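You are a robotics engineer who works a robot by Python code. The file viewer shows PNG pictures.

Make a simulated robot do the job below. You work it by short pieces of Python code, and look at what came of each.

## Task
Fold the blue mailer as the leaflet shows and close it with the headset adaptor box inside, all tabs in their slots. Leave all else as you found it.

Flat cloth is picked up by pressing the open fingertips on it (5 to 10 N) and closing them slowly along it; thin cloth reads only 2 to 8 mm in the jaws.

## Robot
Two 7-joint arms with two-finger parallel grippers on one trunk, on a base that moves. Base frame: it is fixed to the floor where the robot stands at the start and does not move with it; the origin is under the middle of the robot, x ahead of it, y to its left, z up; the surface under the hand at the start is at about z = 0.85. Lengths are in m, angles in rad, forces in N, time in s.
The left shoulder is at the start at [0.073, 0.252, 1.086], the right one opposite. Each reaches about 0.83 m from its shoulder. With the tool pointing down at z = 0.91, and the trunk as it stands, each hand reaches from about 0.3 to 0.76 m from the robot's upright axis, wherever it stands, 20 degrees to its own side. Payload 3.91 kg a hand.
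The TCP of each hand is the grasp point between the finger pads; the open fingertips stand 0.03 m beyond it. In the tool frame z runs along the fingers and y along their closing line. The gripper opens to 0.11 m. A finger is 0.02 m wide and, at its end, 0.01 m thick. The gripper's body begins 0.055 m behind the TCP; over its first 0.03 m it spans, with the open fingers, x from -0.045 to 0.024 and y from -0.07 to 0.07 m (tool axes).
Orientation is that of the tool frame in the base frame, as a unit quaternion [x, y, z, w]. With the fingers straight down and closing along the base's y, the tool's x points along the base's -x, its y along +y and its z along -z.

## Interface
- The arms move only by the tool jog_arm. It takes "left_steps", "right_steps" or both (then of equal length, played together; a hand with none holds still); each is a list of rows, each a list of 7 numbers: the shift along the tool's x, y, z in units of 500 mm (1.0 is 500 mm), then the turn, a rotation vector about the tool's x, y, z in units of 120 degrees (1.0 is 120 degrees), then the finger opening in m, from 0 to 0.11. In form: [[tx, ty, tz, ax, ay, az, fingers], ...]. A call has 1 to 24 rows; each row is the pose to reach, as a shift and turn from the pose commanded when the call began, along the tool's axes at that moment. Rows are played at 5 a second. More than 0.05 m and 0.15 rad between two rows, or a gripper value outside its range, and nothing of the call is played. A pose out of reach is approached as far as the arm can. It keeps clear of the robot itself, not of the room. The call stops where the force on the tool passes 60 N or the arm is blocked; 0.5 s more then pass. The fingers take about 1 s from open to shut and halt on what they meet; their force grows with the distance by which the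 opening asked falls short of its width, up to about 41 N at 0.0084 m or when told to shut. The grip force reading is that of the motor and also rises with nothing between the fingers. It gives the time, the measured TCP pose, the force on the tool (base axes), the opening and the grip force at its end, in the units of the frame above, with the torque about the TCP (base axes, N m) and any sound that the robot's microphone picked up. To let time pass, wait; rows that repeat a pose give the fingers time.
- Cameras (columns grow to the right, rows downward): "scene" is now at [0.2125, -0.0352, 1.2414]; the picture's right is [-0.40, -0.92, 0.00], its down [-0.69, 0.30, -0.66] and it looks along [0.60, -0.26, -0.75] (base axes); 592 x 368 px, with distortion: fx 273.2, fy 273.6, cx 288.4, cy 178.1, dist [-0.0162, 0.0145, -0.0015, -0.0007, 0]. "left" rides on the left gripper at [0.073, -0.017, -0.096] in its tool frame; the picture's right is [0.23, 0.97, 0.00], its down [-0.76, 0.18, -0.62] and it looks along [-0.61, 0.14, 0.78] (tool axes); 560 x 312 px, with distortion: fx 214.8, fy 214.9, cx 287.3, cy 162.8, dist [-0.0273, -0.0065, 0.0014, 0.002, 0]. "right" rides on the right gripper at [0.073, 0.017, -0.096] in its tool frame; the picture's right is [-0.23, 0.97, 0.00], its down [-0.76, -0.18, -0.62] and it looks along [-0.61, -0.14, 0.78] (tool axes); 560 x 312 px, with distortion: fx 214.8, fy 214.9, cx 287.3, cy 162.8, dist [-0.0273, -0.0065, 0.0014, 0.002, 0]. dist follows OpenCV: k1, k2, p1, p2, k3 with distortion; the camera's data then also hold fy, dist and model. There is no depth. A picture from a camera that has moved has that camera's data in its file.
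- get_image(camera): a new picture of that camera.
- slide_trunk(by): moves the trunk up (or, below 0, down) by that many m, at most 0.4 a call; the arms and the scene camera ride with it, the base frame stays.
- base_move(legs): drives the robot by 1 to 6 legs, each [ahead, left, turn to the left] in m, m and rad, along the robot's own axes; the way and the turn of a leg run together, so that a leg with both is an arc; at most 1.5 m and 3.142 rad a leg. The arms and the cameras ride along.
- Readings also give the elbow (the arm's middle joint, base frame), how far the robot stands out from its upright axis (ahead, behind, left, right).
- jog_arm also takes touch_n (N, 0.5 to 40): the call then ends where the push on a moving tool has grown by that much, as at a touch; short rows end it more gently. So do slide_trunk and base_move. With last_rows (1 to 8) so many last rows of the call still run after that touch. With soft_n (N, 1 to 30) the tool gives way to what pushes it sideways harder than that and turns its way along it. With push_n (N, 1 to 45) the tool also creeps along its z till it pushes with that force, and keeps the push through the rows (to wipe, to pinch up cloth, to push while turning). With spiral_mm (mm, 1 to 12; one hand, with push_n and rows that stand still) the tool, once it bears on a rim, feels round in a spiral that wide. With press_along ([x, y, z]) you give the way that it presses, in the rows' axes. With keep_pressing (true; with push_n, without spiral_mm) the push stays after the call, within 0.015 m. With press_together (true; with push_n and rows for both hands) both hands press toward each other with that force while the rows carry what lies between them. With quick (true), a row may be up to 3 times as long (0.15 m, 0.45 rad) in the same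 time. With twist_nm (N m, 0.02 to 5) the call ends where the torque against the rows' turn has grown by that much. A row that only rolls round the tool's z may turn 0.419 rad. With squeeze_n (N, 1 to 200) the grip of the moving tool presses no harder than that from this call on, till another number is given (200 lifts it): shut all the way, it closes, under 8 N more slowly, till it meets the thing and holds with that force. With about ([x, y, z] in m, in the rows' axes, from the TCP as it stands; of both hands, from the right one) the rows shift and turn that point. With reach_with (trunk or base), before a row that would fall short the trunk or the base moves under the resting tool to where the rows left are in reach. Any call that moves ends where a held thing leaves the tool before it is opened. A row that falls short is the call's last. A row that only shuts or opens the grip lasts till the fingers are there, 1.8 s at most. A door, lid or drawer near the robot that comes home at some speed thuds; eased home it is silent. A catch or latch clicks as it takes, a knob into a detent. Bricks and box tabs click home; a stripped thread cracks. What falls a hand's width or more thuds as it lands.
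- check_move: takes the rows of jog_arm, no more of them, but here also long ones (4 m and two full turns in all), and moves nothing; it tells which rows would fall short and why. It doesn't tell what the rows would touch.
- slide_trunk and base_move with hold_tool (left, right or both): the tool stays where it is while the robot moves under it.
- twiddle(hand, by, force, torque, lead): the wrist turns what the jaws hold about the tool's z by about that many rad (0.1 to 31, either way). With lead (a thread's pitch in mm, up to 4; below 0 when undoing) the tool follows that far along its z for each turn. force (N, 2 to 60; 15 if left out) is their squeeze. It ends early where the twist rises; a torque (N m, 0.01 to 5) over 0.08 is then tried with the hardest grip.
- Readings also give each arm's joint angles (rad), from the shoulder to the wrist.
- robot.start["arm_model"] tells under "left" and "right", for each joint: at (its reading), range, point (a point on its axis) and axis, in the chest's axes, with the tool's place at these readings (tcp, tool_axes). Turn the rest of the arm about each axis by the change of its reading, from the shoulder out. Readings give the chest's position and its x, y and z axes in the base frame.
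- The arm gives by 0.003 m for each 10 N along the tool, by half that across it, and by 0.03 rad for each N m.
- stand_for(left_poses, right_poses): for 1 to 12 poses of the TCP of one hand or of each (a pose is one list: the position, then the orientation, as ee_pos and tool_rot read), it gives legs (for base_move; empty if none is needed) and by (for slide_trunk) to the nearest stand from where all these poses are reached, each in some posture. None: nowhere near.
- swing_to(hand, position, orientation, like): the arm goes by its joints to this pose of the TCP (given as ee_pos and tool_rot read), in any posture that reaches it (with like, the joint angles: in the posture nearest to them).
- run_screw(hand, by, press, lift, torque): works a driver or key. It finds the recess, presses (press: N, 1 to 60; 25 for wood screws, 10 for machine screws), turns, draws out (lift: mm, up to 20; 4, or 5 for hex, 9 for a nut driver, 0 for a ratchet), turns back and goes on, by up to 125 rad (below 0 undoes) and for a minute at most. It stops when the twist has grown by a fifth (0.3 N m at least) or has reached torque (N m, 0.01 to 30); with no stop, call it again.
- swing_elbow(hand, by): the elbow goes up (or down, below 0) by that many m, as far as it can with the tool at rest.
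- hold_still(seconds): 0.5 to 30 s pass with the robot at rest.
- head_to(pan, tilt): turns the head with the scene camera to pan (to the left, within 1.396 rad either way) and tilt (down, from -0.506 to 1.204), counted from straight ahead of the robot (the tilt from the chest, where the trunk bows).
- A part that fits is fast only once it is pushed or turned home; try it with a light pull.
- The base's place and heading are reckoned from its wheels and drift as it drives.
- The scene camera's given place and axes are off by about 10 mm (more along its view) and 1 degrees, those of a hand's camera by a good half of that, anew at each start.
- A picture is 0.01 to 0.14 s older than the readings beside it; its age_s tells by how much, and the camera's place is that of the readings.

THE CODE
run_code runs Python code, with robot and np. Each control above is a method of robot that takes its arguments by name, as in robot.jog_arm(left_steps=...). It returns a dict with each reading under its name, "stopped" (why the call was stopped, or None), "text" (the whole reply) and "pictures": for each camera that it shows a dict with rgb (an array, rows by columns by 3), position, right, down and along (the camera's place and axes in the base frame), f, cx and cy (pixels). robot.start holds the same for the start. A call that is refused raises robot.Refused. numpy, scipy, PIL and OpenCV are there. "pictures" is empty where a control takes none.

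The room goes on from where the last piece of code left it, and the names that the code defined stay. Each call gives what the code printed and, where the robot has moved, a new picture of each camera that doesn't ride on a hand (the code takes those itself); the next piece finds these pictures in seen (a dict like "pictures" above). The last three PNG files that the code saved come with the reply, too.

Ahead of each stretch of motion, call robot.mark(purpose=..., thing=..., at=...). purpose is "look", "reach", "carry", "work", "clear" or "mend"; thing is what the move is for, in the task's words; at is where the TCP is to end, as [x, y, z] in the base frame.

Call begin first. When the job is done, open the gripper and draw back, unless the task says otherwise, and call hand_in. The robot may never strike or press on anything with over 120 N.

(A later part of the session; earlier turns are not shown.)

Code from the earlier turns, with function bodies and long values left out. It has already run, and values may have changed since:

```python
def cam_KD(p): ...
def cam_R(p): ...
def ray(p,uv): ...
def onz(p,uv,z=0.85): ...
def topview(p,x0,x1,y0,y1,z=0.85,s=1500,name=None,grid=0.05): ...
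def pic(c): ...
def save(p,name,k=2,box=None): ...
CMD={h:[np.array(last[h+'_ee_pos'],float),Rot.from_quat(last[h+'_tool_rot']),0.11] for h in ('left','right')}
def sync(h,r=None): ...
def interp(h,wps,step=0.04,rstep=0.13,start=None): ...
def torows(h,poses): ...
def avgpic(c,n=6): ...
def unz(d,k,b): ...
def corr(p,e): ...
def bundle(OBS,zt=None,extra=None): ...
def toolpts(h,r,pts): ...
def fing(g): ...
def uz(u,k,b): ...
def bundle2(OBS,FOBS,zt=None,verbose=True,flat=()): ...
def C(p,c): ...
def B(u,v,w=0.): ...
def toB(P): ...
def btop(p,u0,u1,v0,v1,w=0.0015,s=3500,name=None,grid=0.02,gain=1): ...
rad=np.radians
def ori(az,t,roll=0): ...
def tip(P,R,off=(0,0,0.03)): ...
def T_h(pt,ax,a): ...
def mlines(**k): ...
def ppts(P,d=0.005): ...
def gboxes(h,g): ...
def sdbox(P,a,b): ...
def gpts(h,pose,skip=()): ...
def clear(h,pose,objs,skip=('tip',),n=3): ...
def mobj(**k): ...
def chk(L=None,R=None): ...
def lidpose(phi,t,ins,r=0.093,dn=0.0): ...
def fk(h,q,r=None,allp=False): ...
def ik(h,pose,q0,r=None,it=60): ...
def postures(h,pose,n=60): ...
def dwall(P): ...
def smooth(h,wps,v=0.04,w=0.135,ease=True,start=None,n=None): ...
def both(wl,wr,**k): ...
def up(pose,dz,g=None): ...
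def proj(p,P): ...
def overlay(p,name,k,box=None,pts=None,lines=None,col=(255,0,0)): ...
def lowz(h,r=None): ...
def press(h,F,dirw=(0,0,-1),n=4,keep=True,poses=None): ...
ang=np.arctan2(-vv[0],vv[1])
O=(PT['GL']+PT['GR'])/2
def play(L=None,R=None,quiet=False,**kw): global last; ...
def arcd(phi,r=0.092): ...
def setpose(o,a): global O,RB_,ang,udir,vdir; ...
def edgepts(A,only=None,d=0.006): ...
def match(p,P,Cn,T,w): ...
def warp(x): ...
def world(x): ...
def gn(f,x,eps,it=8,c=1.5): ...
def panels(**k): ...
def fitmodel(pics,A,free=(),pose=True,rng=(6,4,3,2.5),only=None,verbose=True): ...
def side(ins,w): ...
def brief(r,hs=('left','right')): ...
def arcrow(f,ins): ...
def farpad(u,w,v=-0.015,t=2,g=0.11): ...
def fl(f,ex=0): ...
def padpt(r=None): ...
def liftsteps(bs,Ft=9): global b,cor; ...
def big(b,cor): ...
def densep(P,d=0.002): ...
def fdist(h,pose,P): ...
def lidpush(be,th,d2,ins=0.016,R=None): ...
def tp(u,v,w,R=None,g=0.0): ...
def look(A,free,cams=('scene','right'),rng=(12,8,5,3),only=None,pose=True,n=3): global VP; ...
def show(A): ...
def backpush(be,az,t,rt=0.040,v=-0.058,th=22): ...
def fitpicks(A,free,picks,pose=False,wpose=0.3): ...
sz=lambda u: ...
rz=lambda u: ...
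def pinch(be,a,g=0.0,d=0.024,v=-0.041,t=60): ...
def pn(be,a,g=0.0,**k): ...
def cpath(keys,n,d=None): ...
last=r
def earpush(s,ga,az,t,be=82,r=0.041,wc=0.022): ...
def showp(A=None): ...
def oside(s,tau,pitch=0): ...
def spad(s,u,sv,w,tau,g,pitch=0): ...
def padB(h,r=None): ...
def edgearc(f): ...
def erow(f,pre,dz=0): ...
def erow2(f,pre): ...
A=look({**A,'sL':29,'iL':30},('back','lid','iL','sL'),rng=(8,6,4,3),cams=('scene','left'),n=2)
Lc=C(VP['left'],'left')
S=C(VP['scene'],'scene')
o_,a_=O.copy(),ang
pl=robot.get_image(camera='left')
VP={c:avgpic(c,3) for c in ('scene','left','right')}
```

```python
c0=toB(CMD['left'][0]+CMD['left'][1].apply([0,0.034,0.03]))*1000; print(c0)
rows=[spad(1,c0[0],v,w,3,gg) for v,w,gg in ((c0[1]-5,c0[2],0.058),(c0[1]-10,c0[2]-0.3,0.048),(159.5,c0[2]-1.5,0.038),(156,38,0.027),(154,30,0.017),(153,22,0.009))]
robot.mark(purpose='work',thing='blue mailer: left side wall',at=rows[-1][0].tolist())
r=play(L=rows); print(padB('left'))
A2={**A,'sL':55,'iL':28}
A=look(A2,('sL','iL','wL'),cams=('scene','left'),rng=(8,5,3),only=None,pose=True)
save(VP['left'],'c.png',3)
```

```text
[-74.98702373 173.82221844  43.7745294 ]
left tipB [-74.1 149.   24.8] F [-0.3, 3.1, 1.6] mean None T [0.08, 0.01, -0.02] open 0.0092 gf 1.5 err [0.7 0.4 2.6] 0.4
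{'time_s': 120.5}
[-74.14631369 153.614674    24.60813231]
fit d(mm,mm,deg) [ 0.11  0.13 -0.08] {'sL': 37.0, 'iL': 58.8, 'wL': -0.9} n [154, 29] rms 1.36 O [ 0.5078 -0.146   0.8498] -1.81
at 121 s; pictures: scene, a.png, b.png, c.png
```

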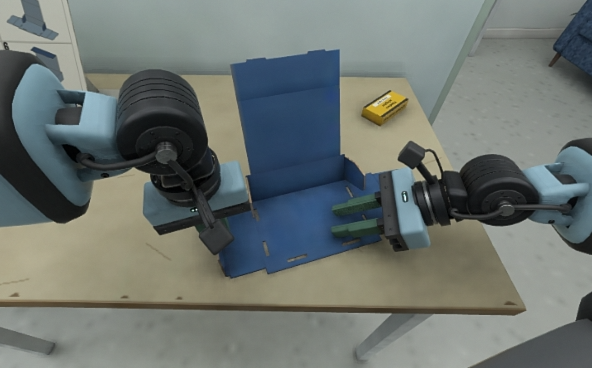

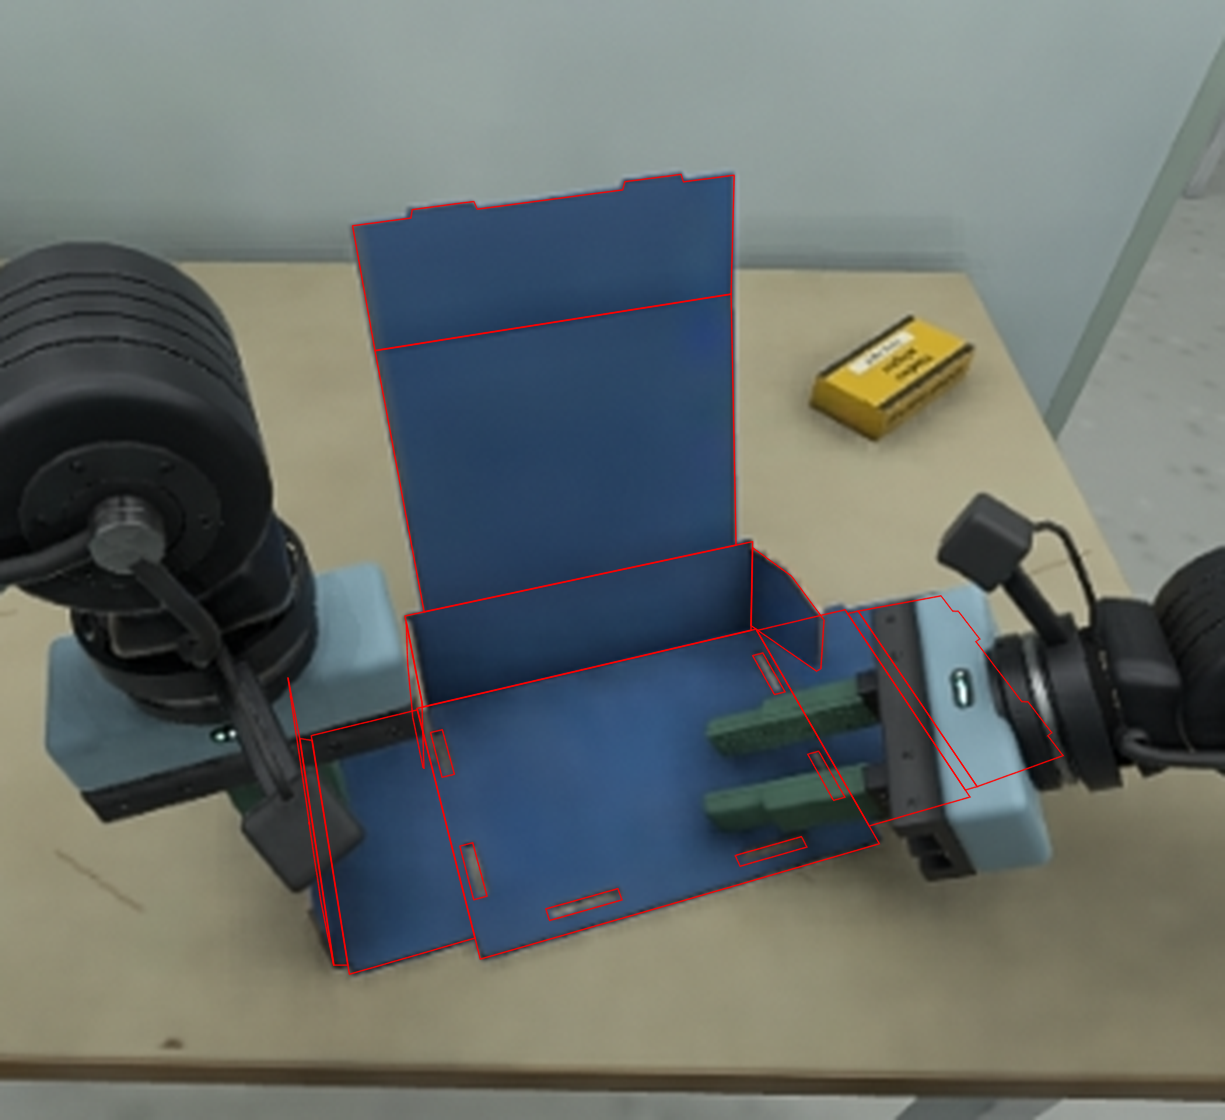

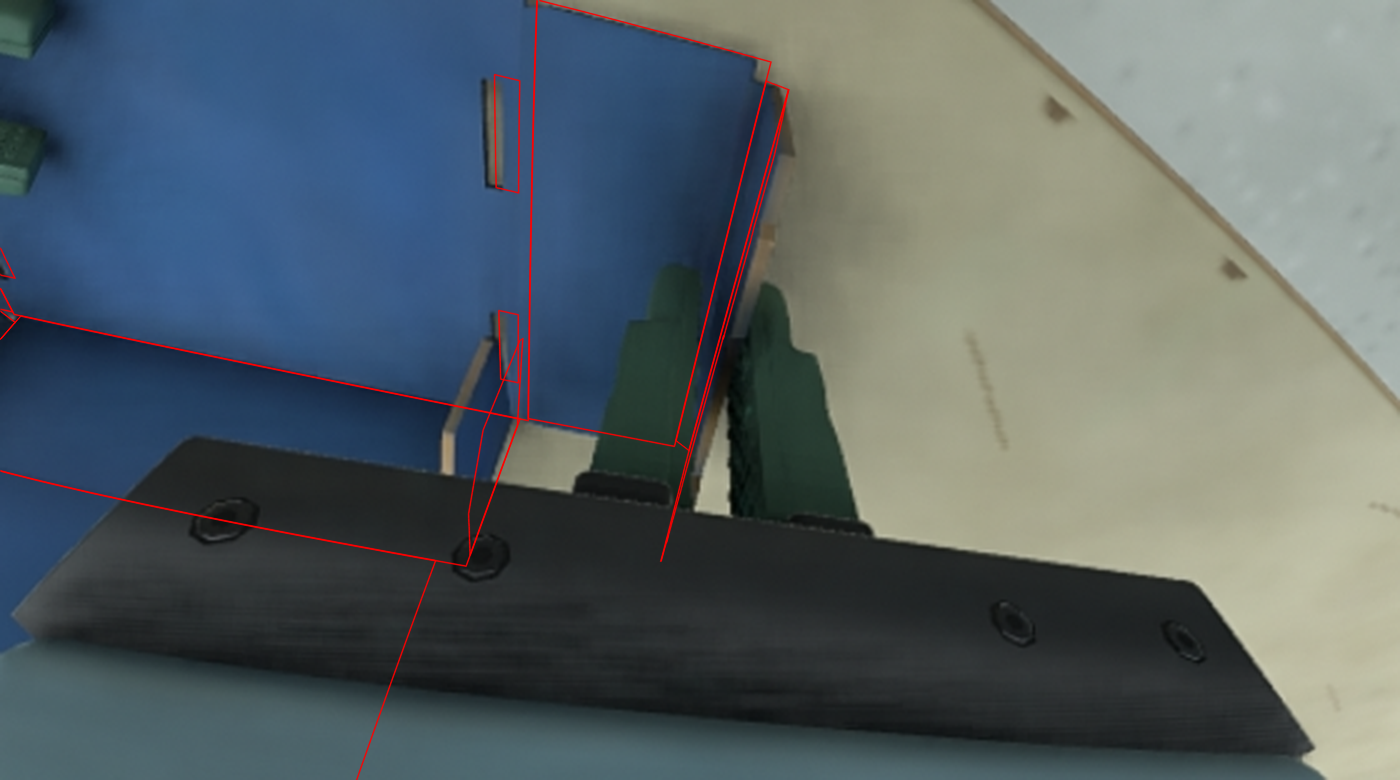

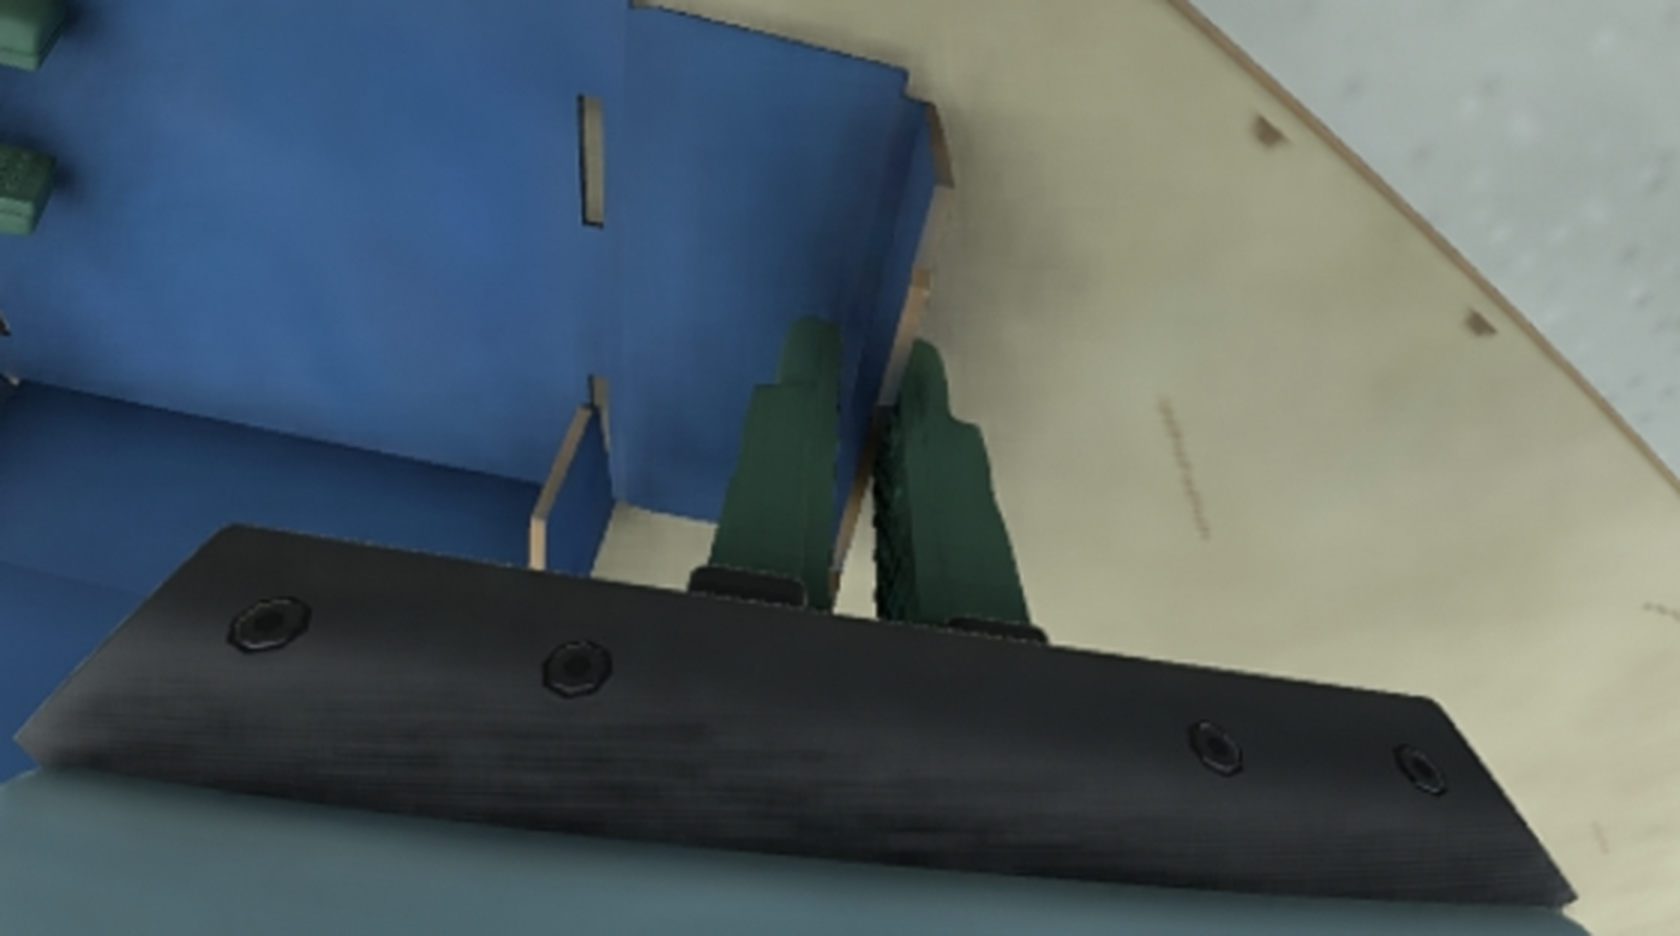

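```python
A.update(sL=55,iL=30,wL=0,earL=88)
e2=lambda t: np.array([np.cos(rad(t)),np.sin(rad(t))])
def levpt(a,phi,d=18.5,k=0.62):
    s_=k*(phi-a); return np.array([93.5,1])+53.5*e2(a)+6.5*e2(a+s_)+d*e2(phi)
T0=levpt(0,87); print(T0)
off=np.array([149.0,23.0])-T0
def levrow(s,a,phi,off,u=-74.5,g=0.0):
    T=levpt(a,phi)+off; R=oside(s,90-phi); return (tip(B(u/1000,s*T[0]/1000,T[1]/1000),R),R,g)
from scipy.spatial import cKDTree
def hh(Lp,Rp): return cKDTree(gpts('left',Lp)).query(gpts('right',Rp))[0].min()*1000
for a,phi in ((50,95),(97,105)):
    p=levrow(1,a,phi,off); print(a,phi,hh(p,tuple(CMD['right'])), clear('left',p,mobj(**A),n=3) if False else '')
rows=[levrow(1,0,87,off)]*3
robot.mark(purpose='work',thing='blue mailer: left side wall',at=levrow(1,97,105,off)[0].tolist())
r=play(L=rows)
if r['left_opening']<0.004:
    r=play(L=[levrow(1,a,87+18*a/97,off) for a in (4,11,19,27,35,43,50)]); brief(r,('right',))
A2={**A,'wL':50,'sL':28,'iL':18}
VP={c:avgpic(c,3) for c in ('scene','left')}; show(A2); save(VP['left'],'c.png',3)
```

```text
[151.79432404  24.72925305]
50 95 104.13272920510983 
97 105 39.49536258186586 
left tipB [-73.7 150.2  23.5] F [1.5, 6.4, 1.7] mean [0.77, 6.15, 0.83] T [0.23, 0.01, 0.0] open 0.0021 gf 40.6 err [0.7 0.9 0.5] 0.7
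{'time_s': 121.2}
left tipB [-72.6 126.5  68.2] F [-0.2, 7.0, 6.0] mean None T [0.44, -0.17, 0.01] open 0.0022 gf 41.0 err [1.9 1.6 3.2] 1.1
{'time_s': 123.1}
right tipB [-86.2 -32.7  11.7] F [-0.2, -0.4, 22.5] mean None T [0.45, -0.04, 0.05] open 0.0299 gf 0.0 err [-0.4  0.2 -0.3] 0.1
{'time_s': 123.1}
at 123 s; pictures: scene, a.png, b.png, c.png
```

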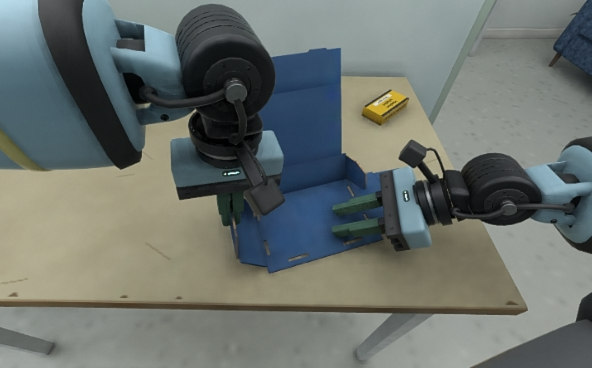

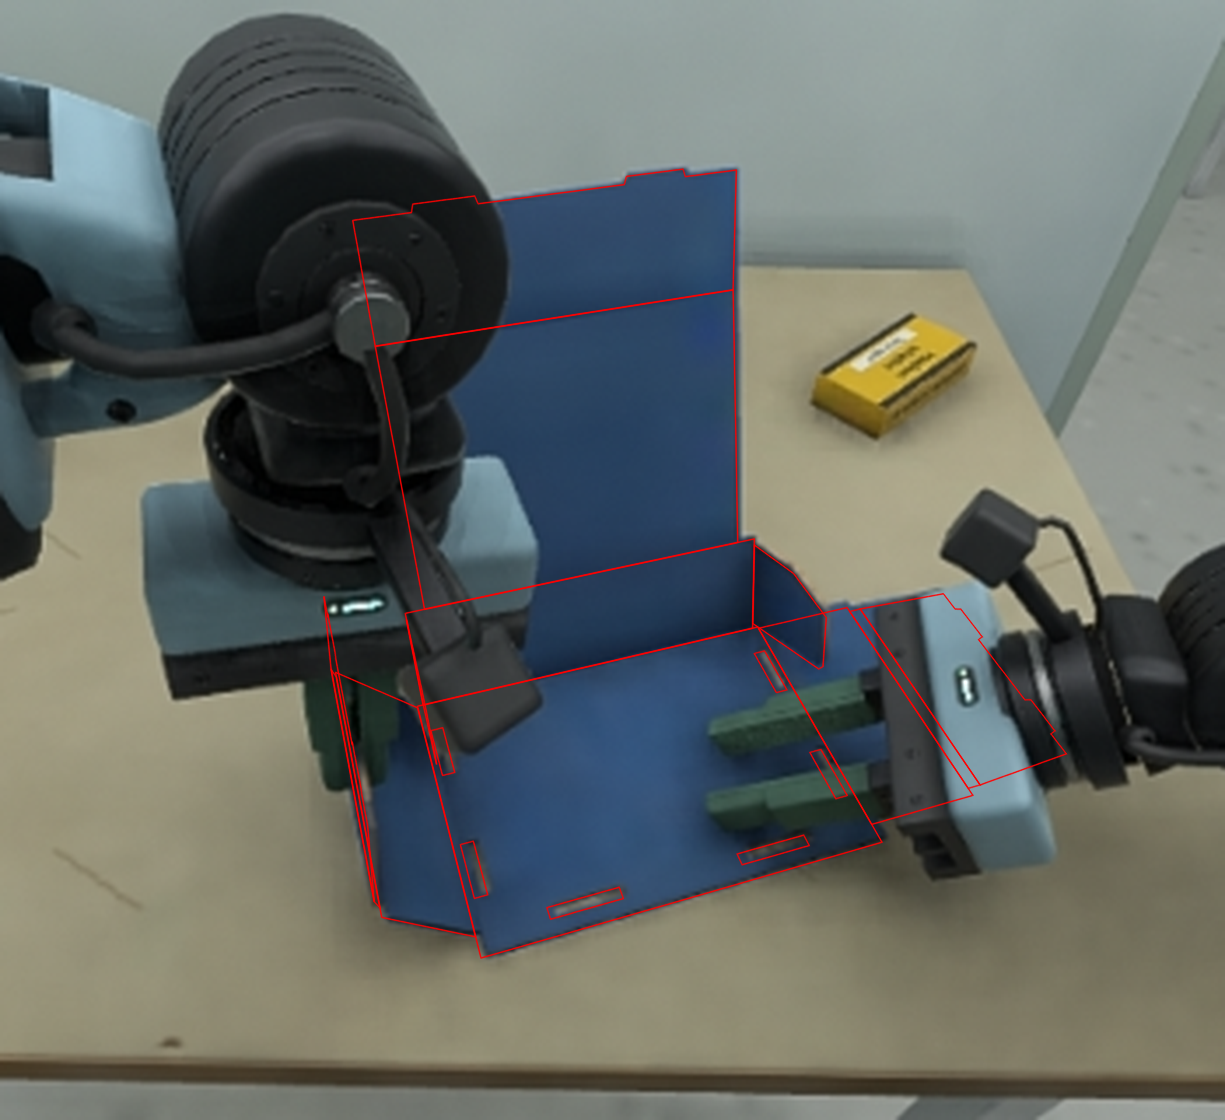

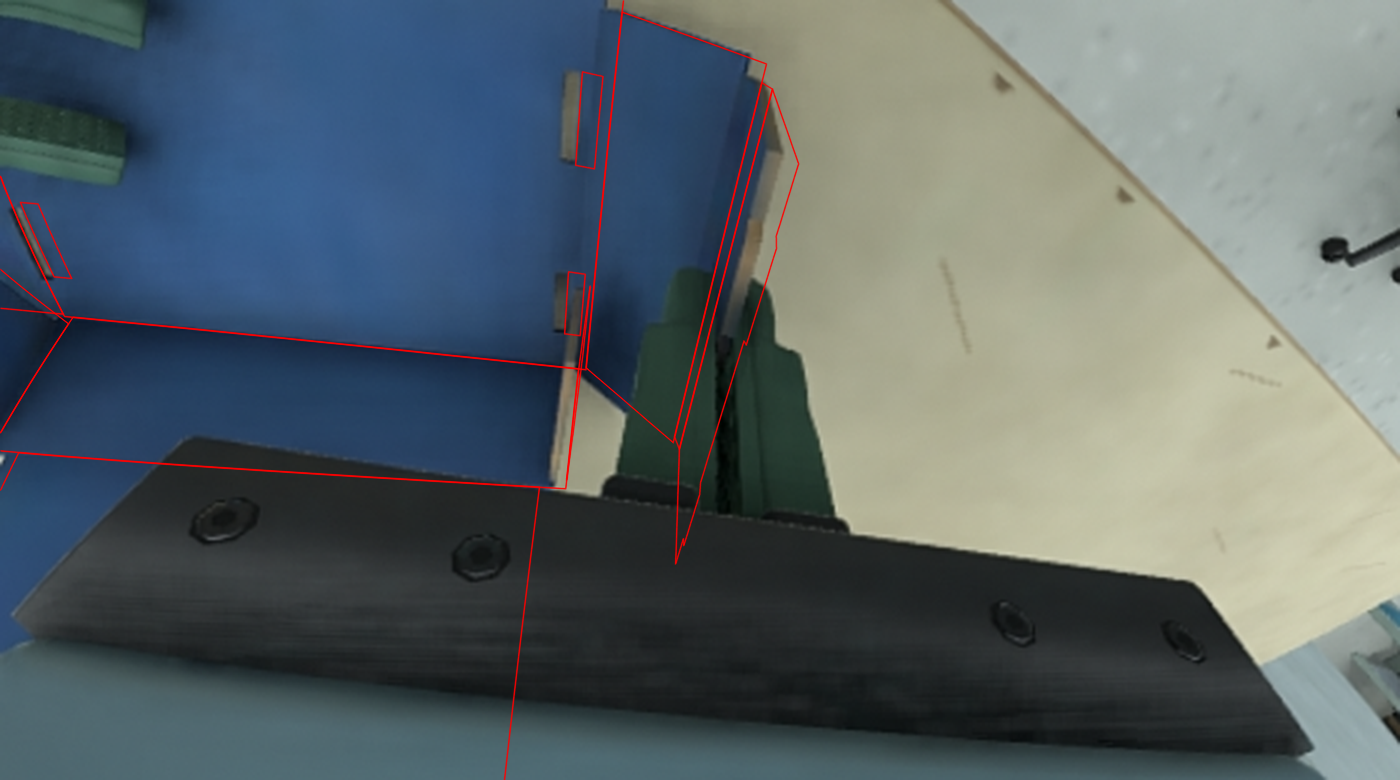

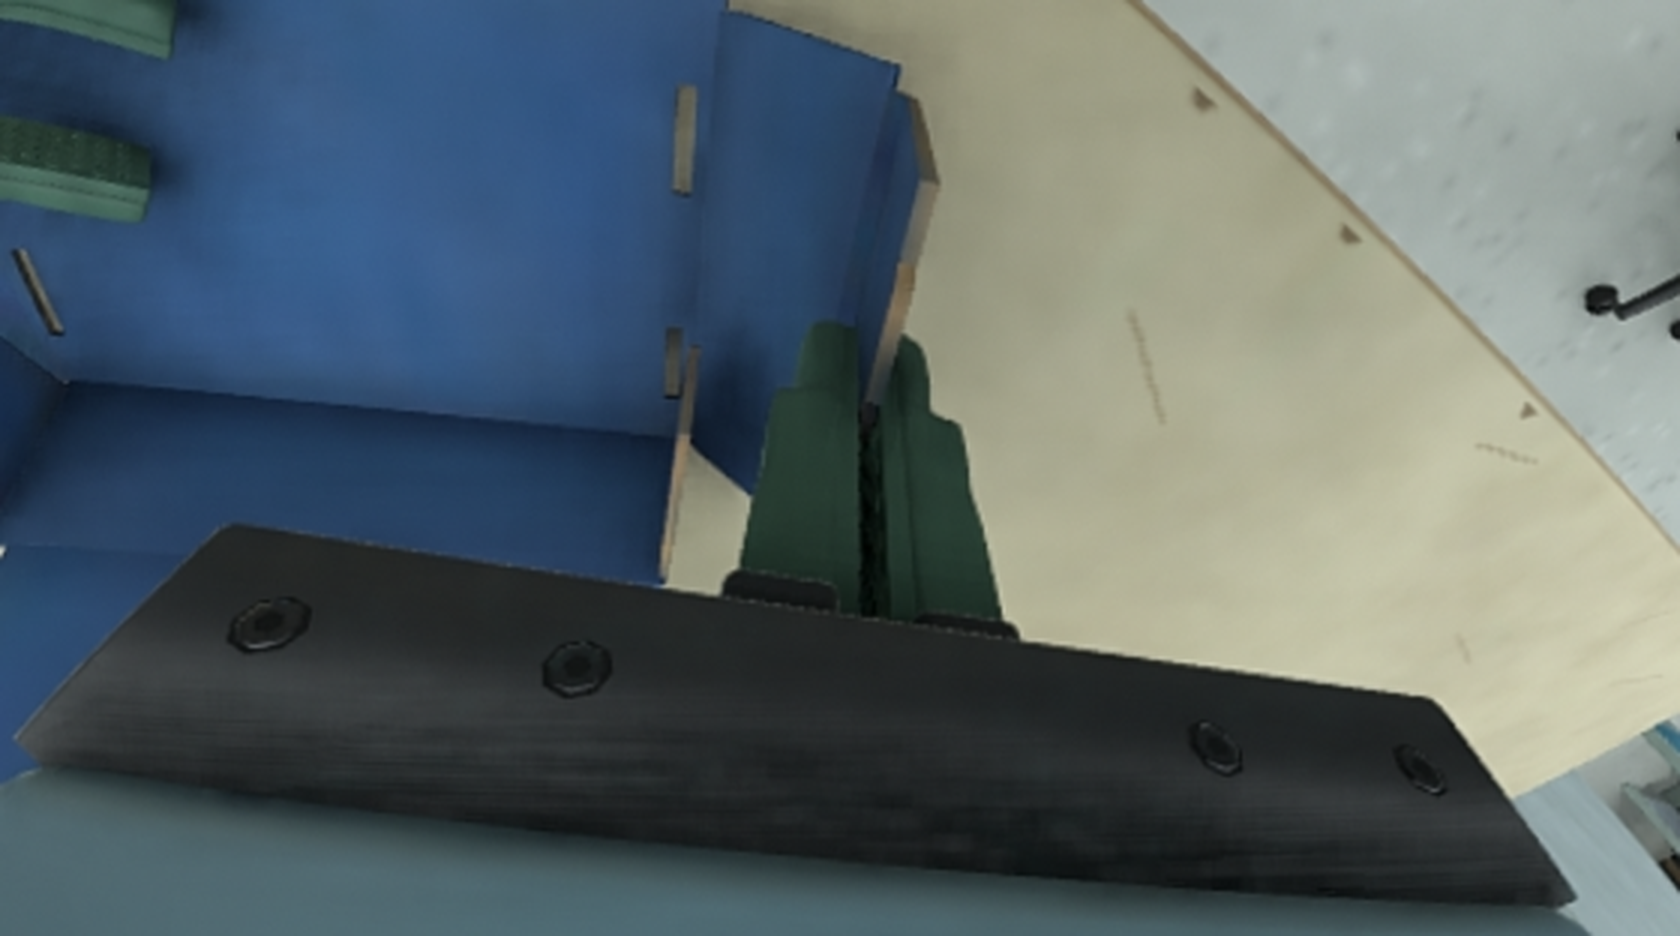

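```python
rows=[]
for a,k in zip((56,64,72,80,87,93,97),(0.3,0.6,1,1,1,1,1)):
    rows.append(levrow(1,a,87+18*a/97,off+k*1.5*e2(a)+np.array([1.0*k,-1.0*k*(a-50)/47])))
r=play(L=rows); brief(r,('right',))
A2={**A,'wL':96,'sL':6,'iL':3}
VP={c:avgpic(c,3) for c in ('scene','left','right')}; show(A2); save(VP['left'],'b.png',3)
```

```text
left tipB [-73.8  80.3  82. ] F [-1.8, 1.6, 7.9] mean None T [0.21, -0.06, -0.03] open 0.0021 gf 40.7 err [0.7 1.3 4.8] 0.4
{'time_s': 124.8}
right tipB [-85.9 -32.8  11.7] F [0.2, -0.9, 22.9] mean None T [0.5, -0.02, 0.05] open 0.03 gf 0.1 err [-0.1 -0.  -0.3] 0.1
{'time_s': 124.8}
at 125 s; pictures: scene, a.png, c.png, b.png
```

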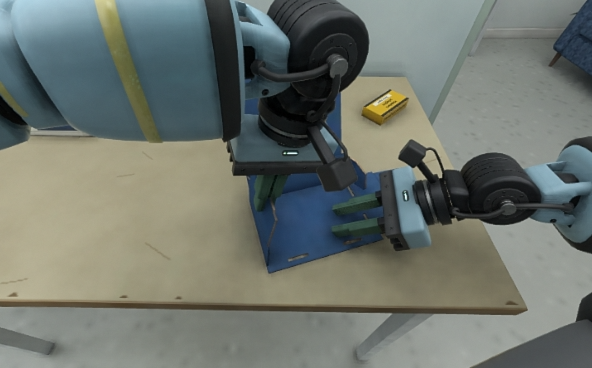

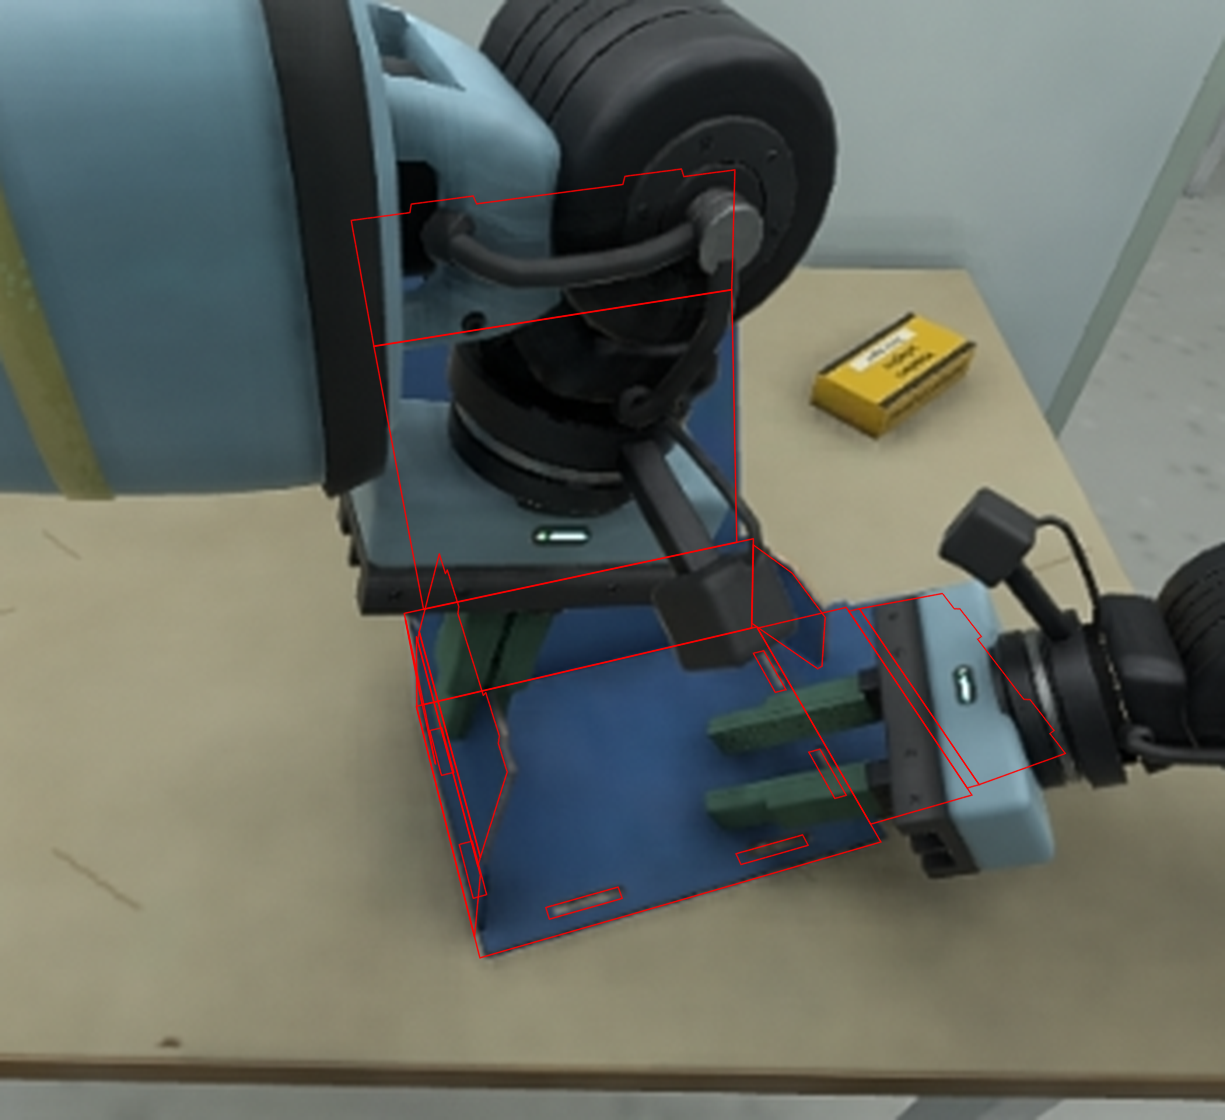

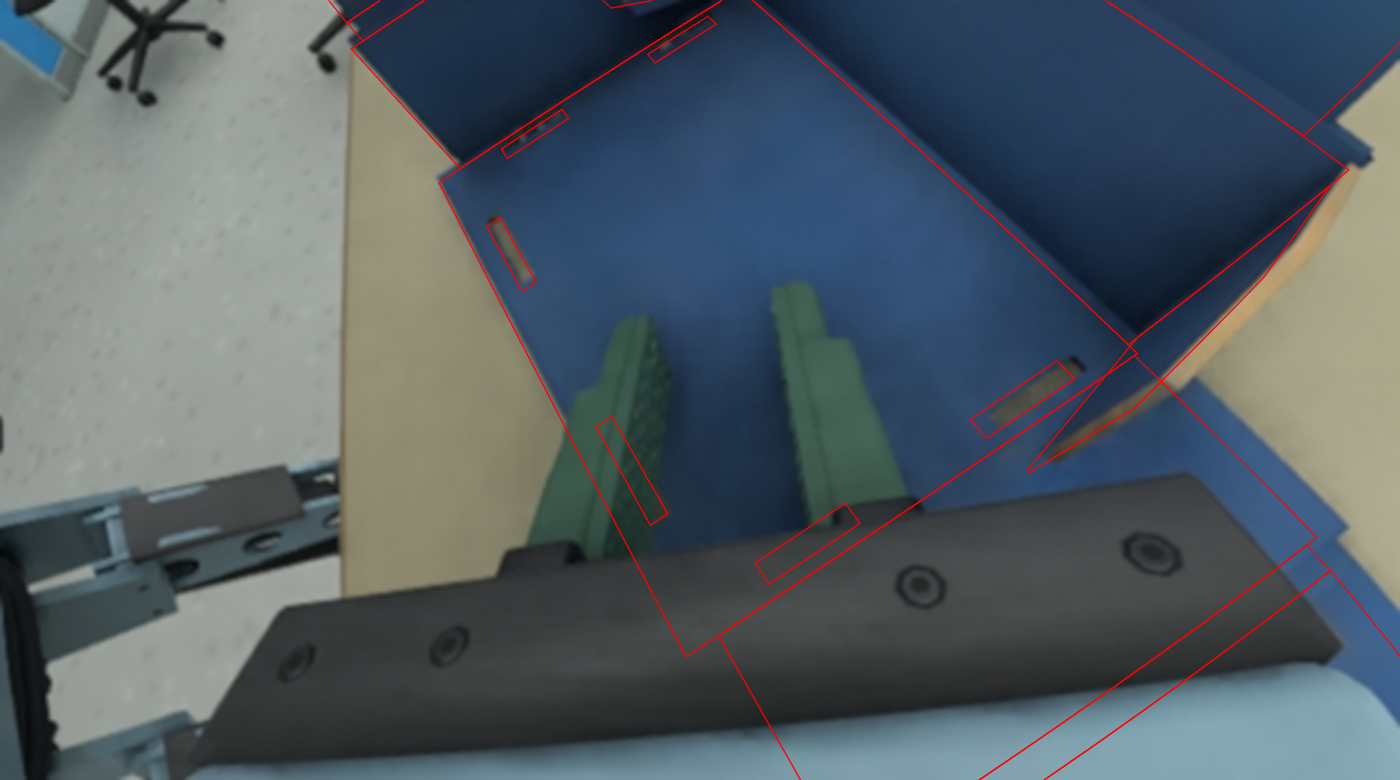

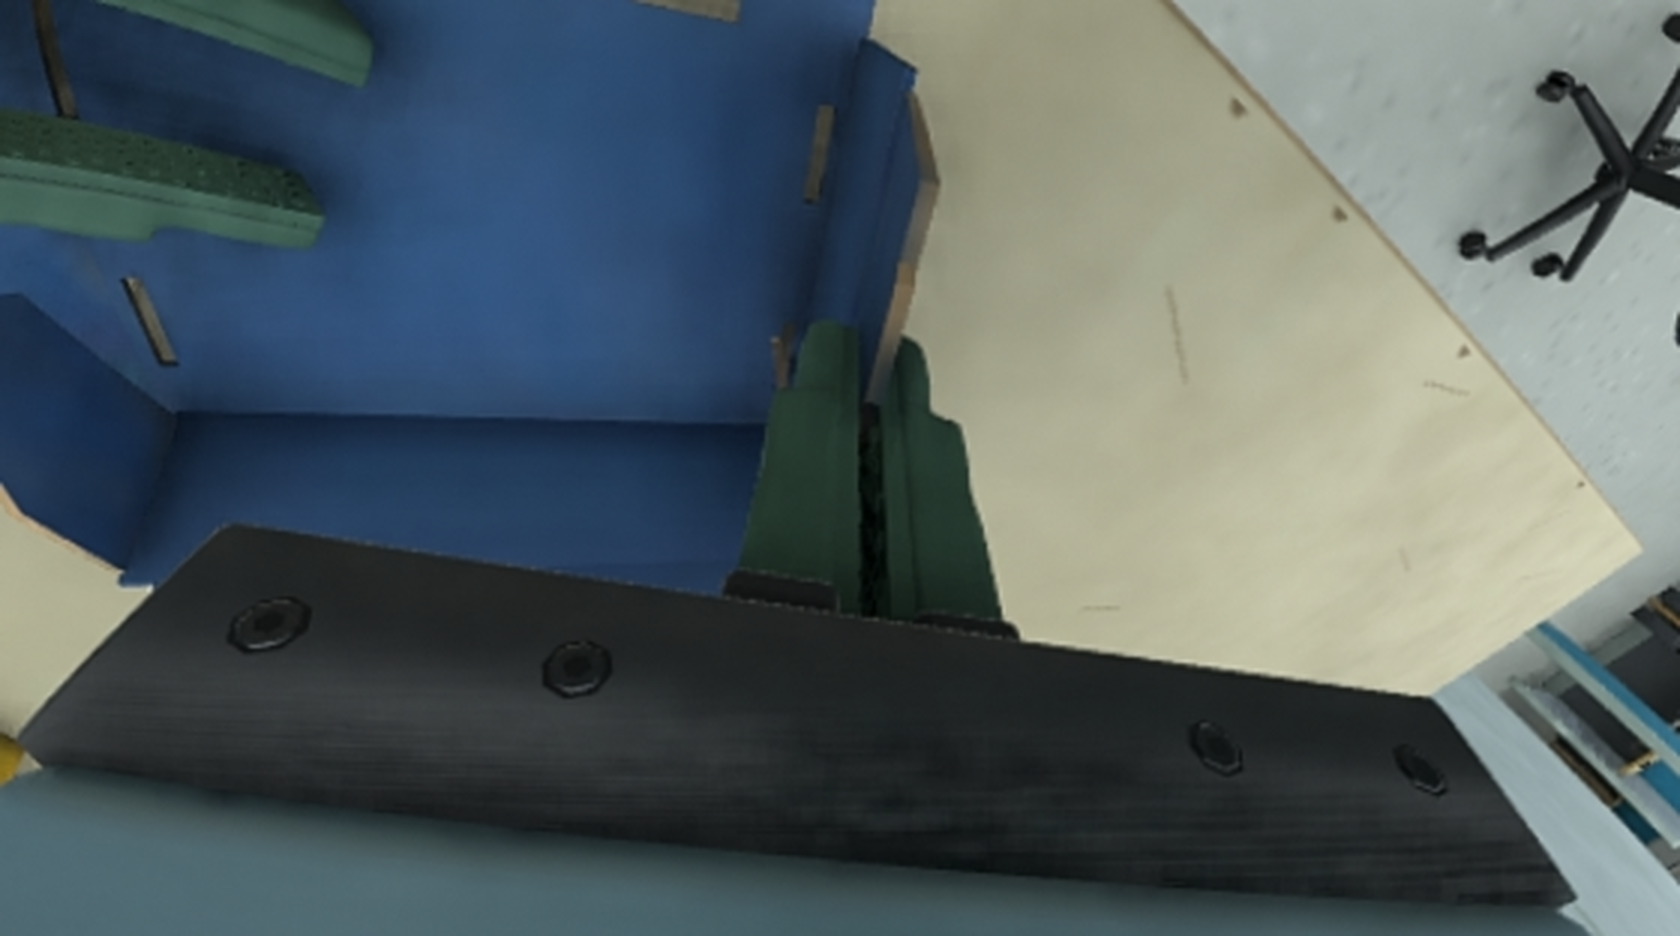

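```python
uw=-74.5
W=[spad(1,uw,101,83,-7,0.016),spad(1,uw,128,87,3,0.034),spad(1,uw,158,91,14,0.042),spad(1,uw,190,94,24,0.042),spad(1,uw,214,84,30,0.042)]
rows=smooth('left',W,v=0.028,w=0.12)
print(len(rows)); print(chk(L=rows))
robot.mark(purpose='reach',thing='blue mailer: left inner wall',at=rows[-1][0].tolist())
r=play(L=rows)
A2={**A,'wL':46,'sL':14,'iL':9}
A=look(A2,('wL','sL','iL'),cams=('scene','left'),rng=(12,8,5,3),pose=False); save(VP['left'],'c.png',3)
```

```text
8
every row is in reach
None
left tipB [-74.3 196.3  98.2] F [-0.3, 0.8, -0.3] mean None T [0.0, 0.02, 0.0] open 0.0422 gf 0.1 err [0.2 0.5 3.7] 0.1
{'time_s': 127.1}
fit d(mm,mm,deg) [0. 0. 0.] {'wL': 46.9, 'sL': 4.2, 'iL': 34.3} n [187, 44] rms 1.23 O [ 0.5078 -0.146   0.8498] -1.81
at 127 s; pictures: scene, a.png, b.png, c.png
```

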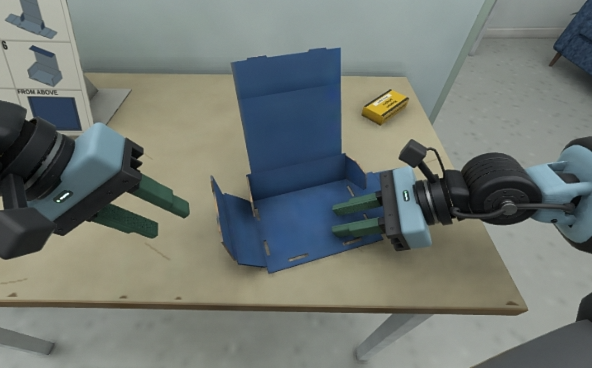

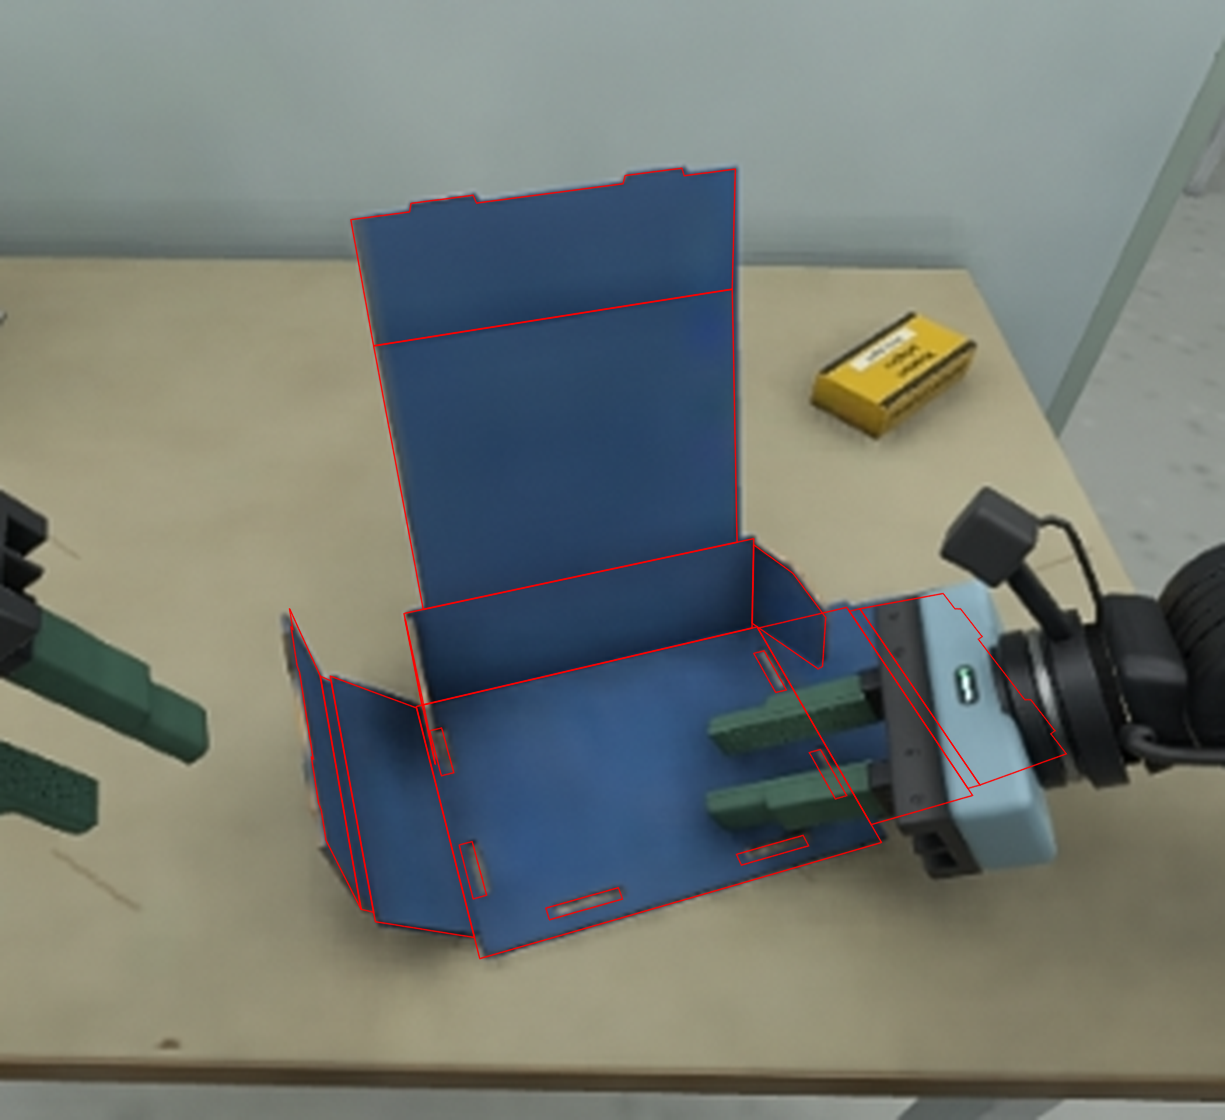

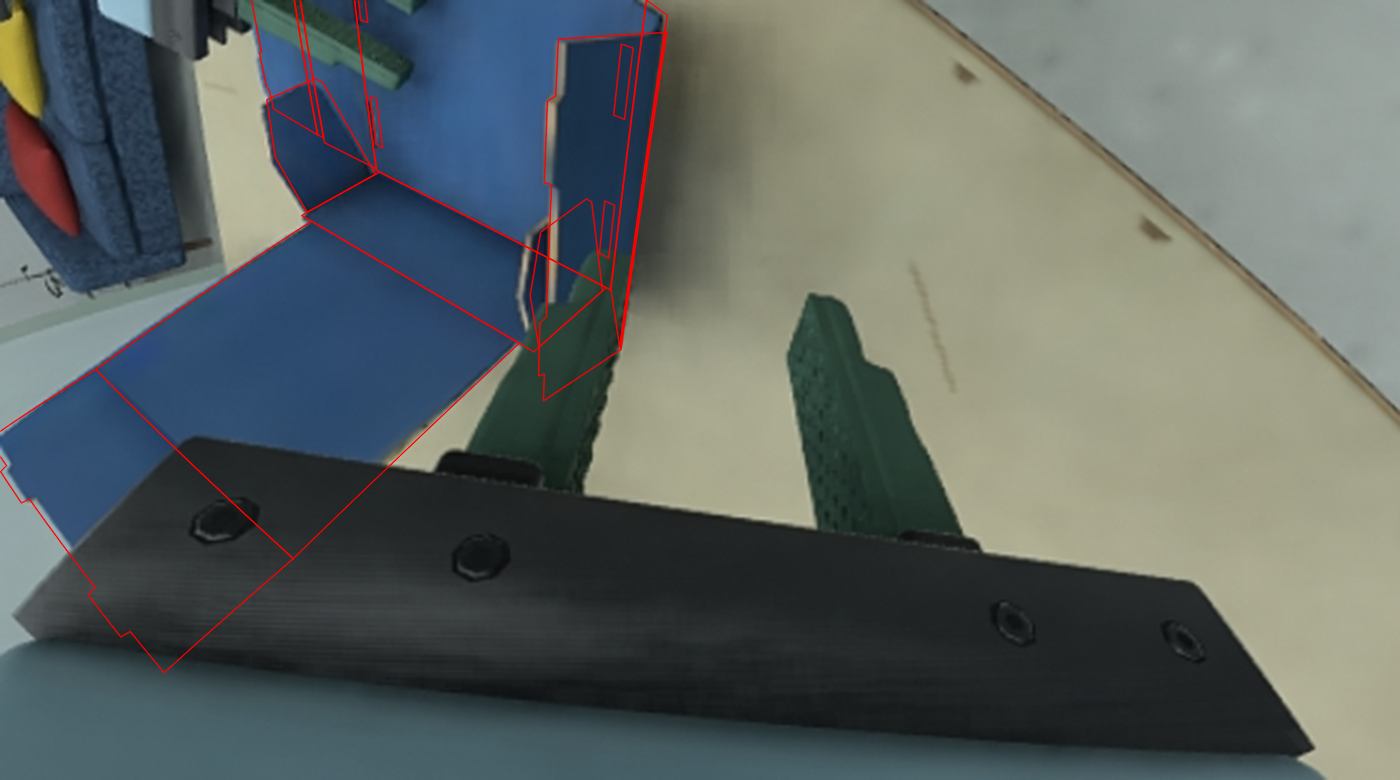

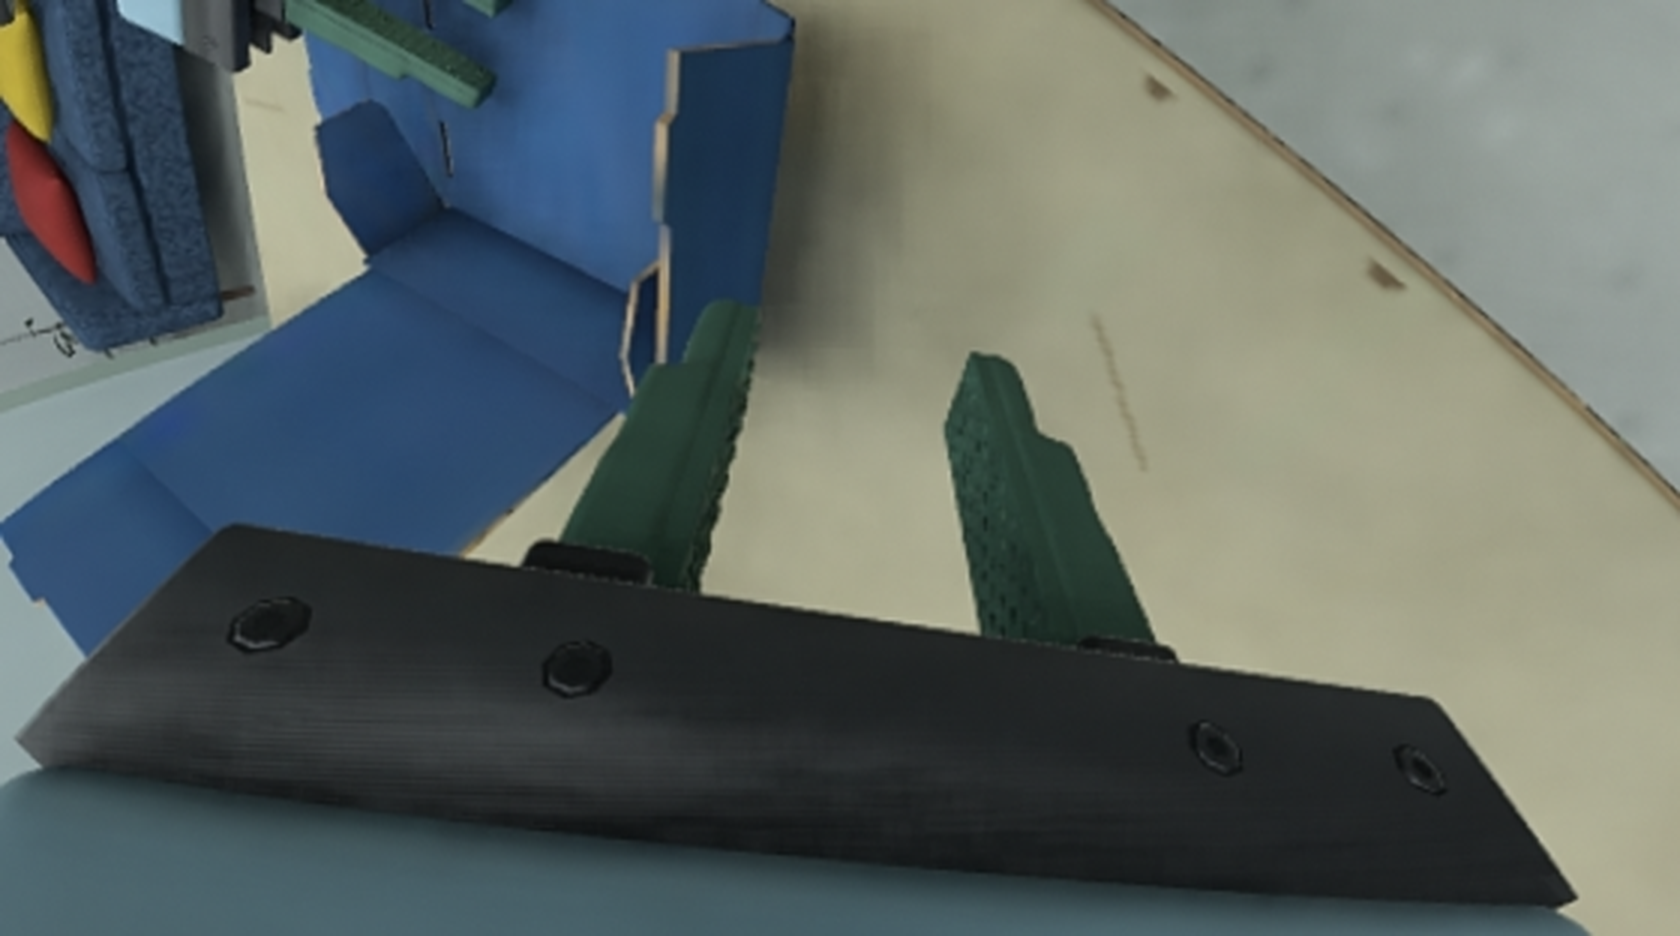

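```python
O_keep,ang_keep=O.copy(),ang
for cs in (('left',),('scene',)):
    setpose(O_keep,ang_keep); At=fitmodel([C(VP[c],c) for c in cs],{**A,'sL':18,'iL':16},free=('wL','iL','back'),rng=(6,4,3))
A=At
sync('left')
def hookrow(s,a,rho,tau,g,u=-74.5,d=30,back=0,dv=0,dw=0):
    phi=a+rho; P=np.array([93.5+dv,1+dw])+53.5*e2(a)+6.5*e2(a+rho/2); n=e2(phi-90); y=e2(-tau)
    U=P+(d+9)*e2(phi)+(1+back)*n+9*y if phi<180-tau else P+d*e2(phi)+(1+back)*n
    L=U+g*y
    gap=(L-np.array([93.5+dv,1+dw]))@e2(a-90)-1
    return spad(s,u,L[0],L[1],tau,g/1000),np.r_[U,L,gap].round(1)
SCH=[(47,33,30,42,9),(50,36,30,42,0),(59,42,30,42,0),(70,52,30,42,0),(79,66,29,42,0),(85,85,26,42,0),(88,105,21,39,0)]
rows=[]
for a,rho,tau,gg,bk in SCH:
    p,i=hookrow(1,a,rho,tau,gg,back=bk); rows.append(p); print(a,rho,i)
rr=smooth('left',rows,v=0.02,w=0.1); print(len(rr)); chk(L=rr); print(min(hh(p,tuple(CMD['right'])) for p in rr[-3:]))
```

```text
fit d(mm,mm,deg) [ 1.9  -3.06  0.45] {'wL': 44.3, 'iL': 17.5, 'back': 71.4} n [46] rms 0.96 O [ 0.5097 -0.149   0.8498] -1.36
fit d(mm,mm,deg) [-0.15 -1.99  0.26] {'wL': 42.9, 'iL': 23.7, 'back': 71.1} n [194] rms 0.96 O [ 0.5077 -0.1479  0.8498] -1.55
47 33 [157.3  78.1 193.7  57.1  34. ]
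50 36 [141.8  82.3 178.2  61.3  25.1]
59 42 [123.5  87.2 159.9  66.2  22.3]
70 52 [ 99.1  86.8 135.5  65.8  16.3]
79 66 [ 77.8  78.4 114.5  58.    8.7]
85 85 [ 64.8  65.6 102.6  47.2   4. ]
88 105 [60.9 52.8 97.3 38.9  1.5]
9
every row is in reach
78.92374253774413
at 127 s; pictures: scene
```

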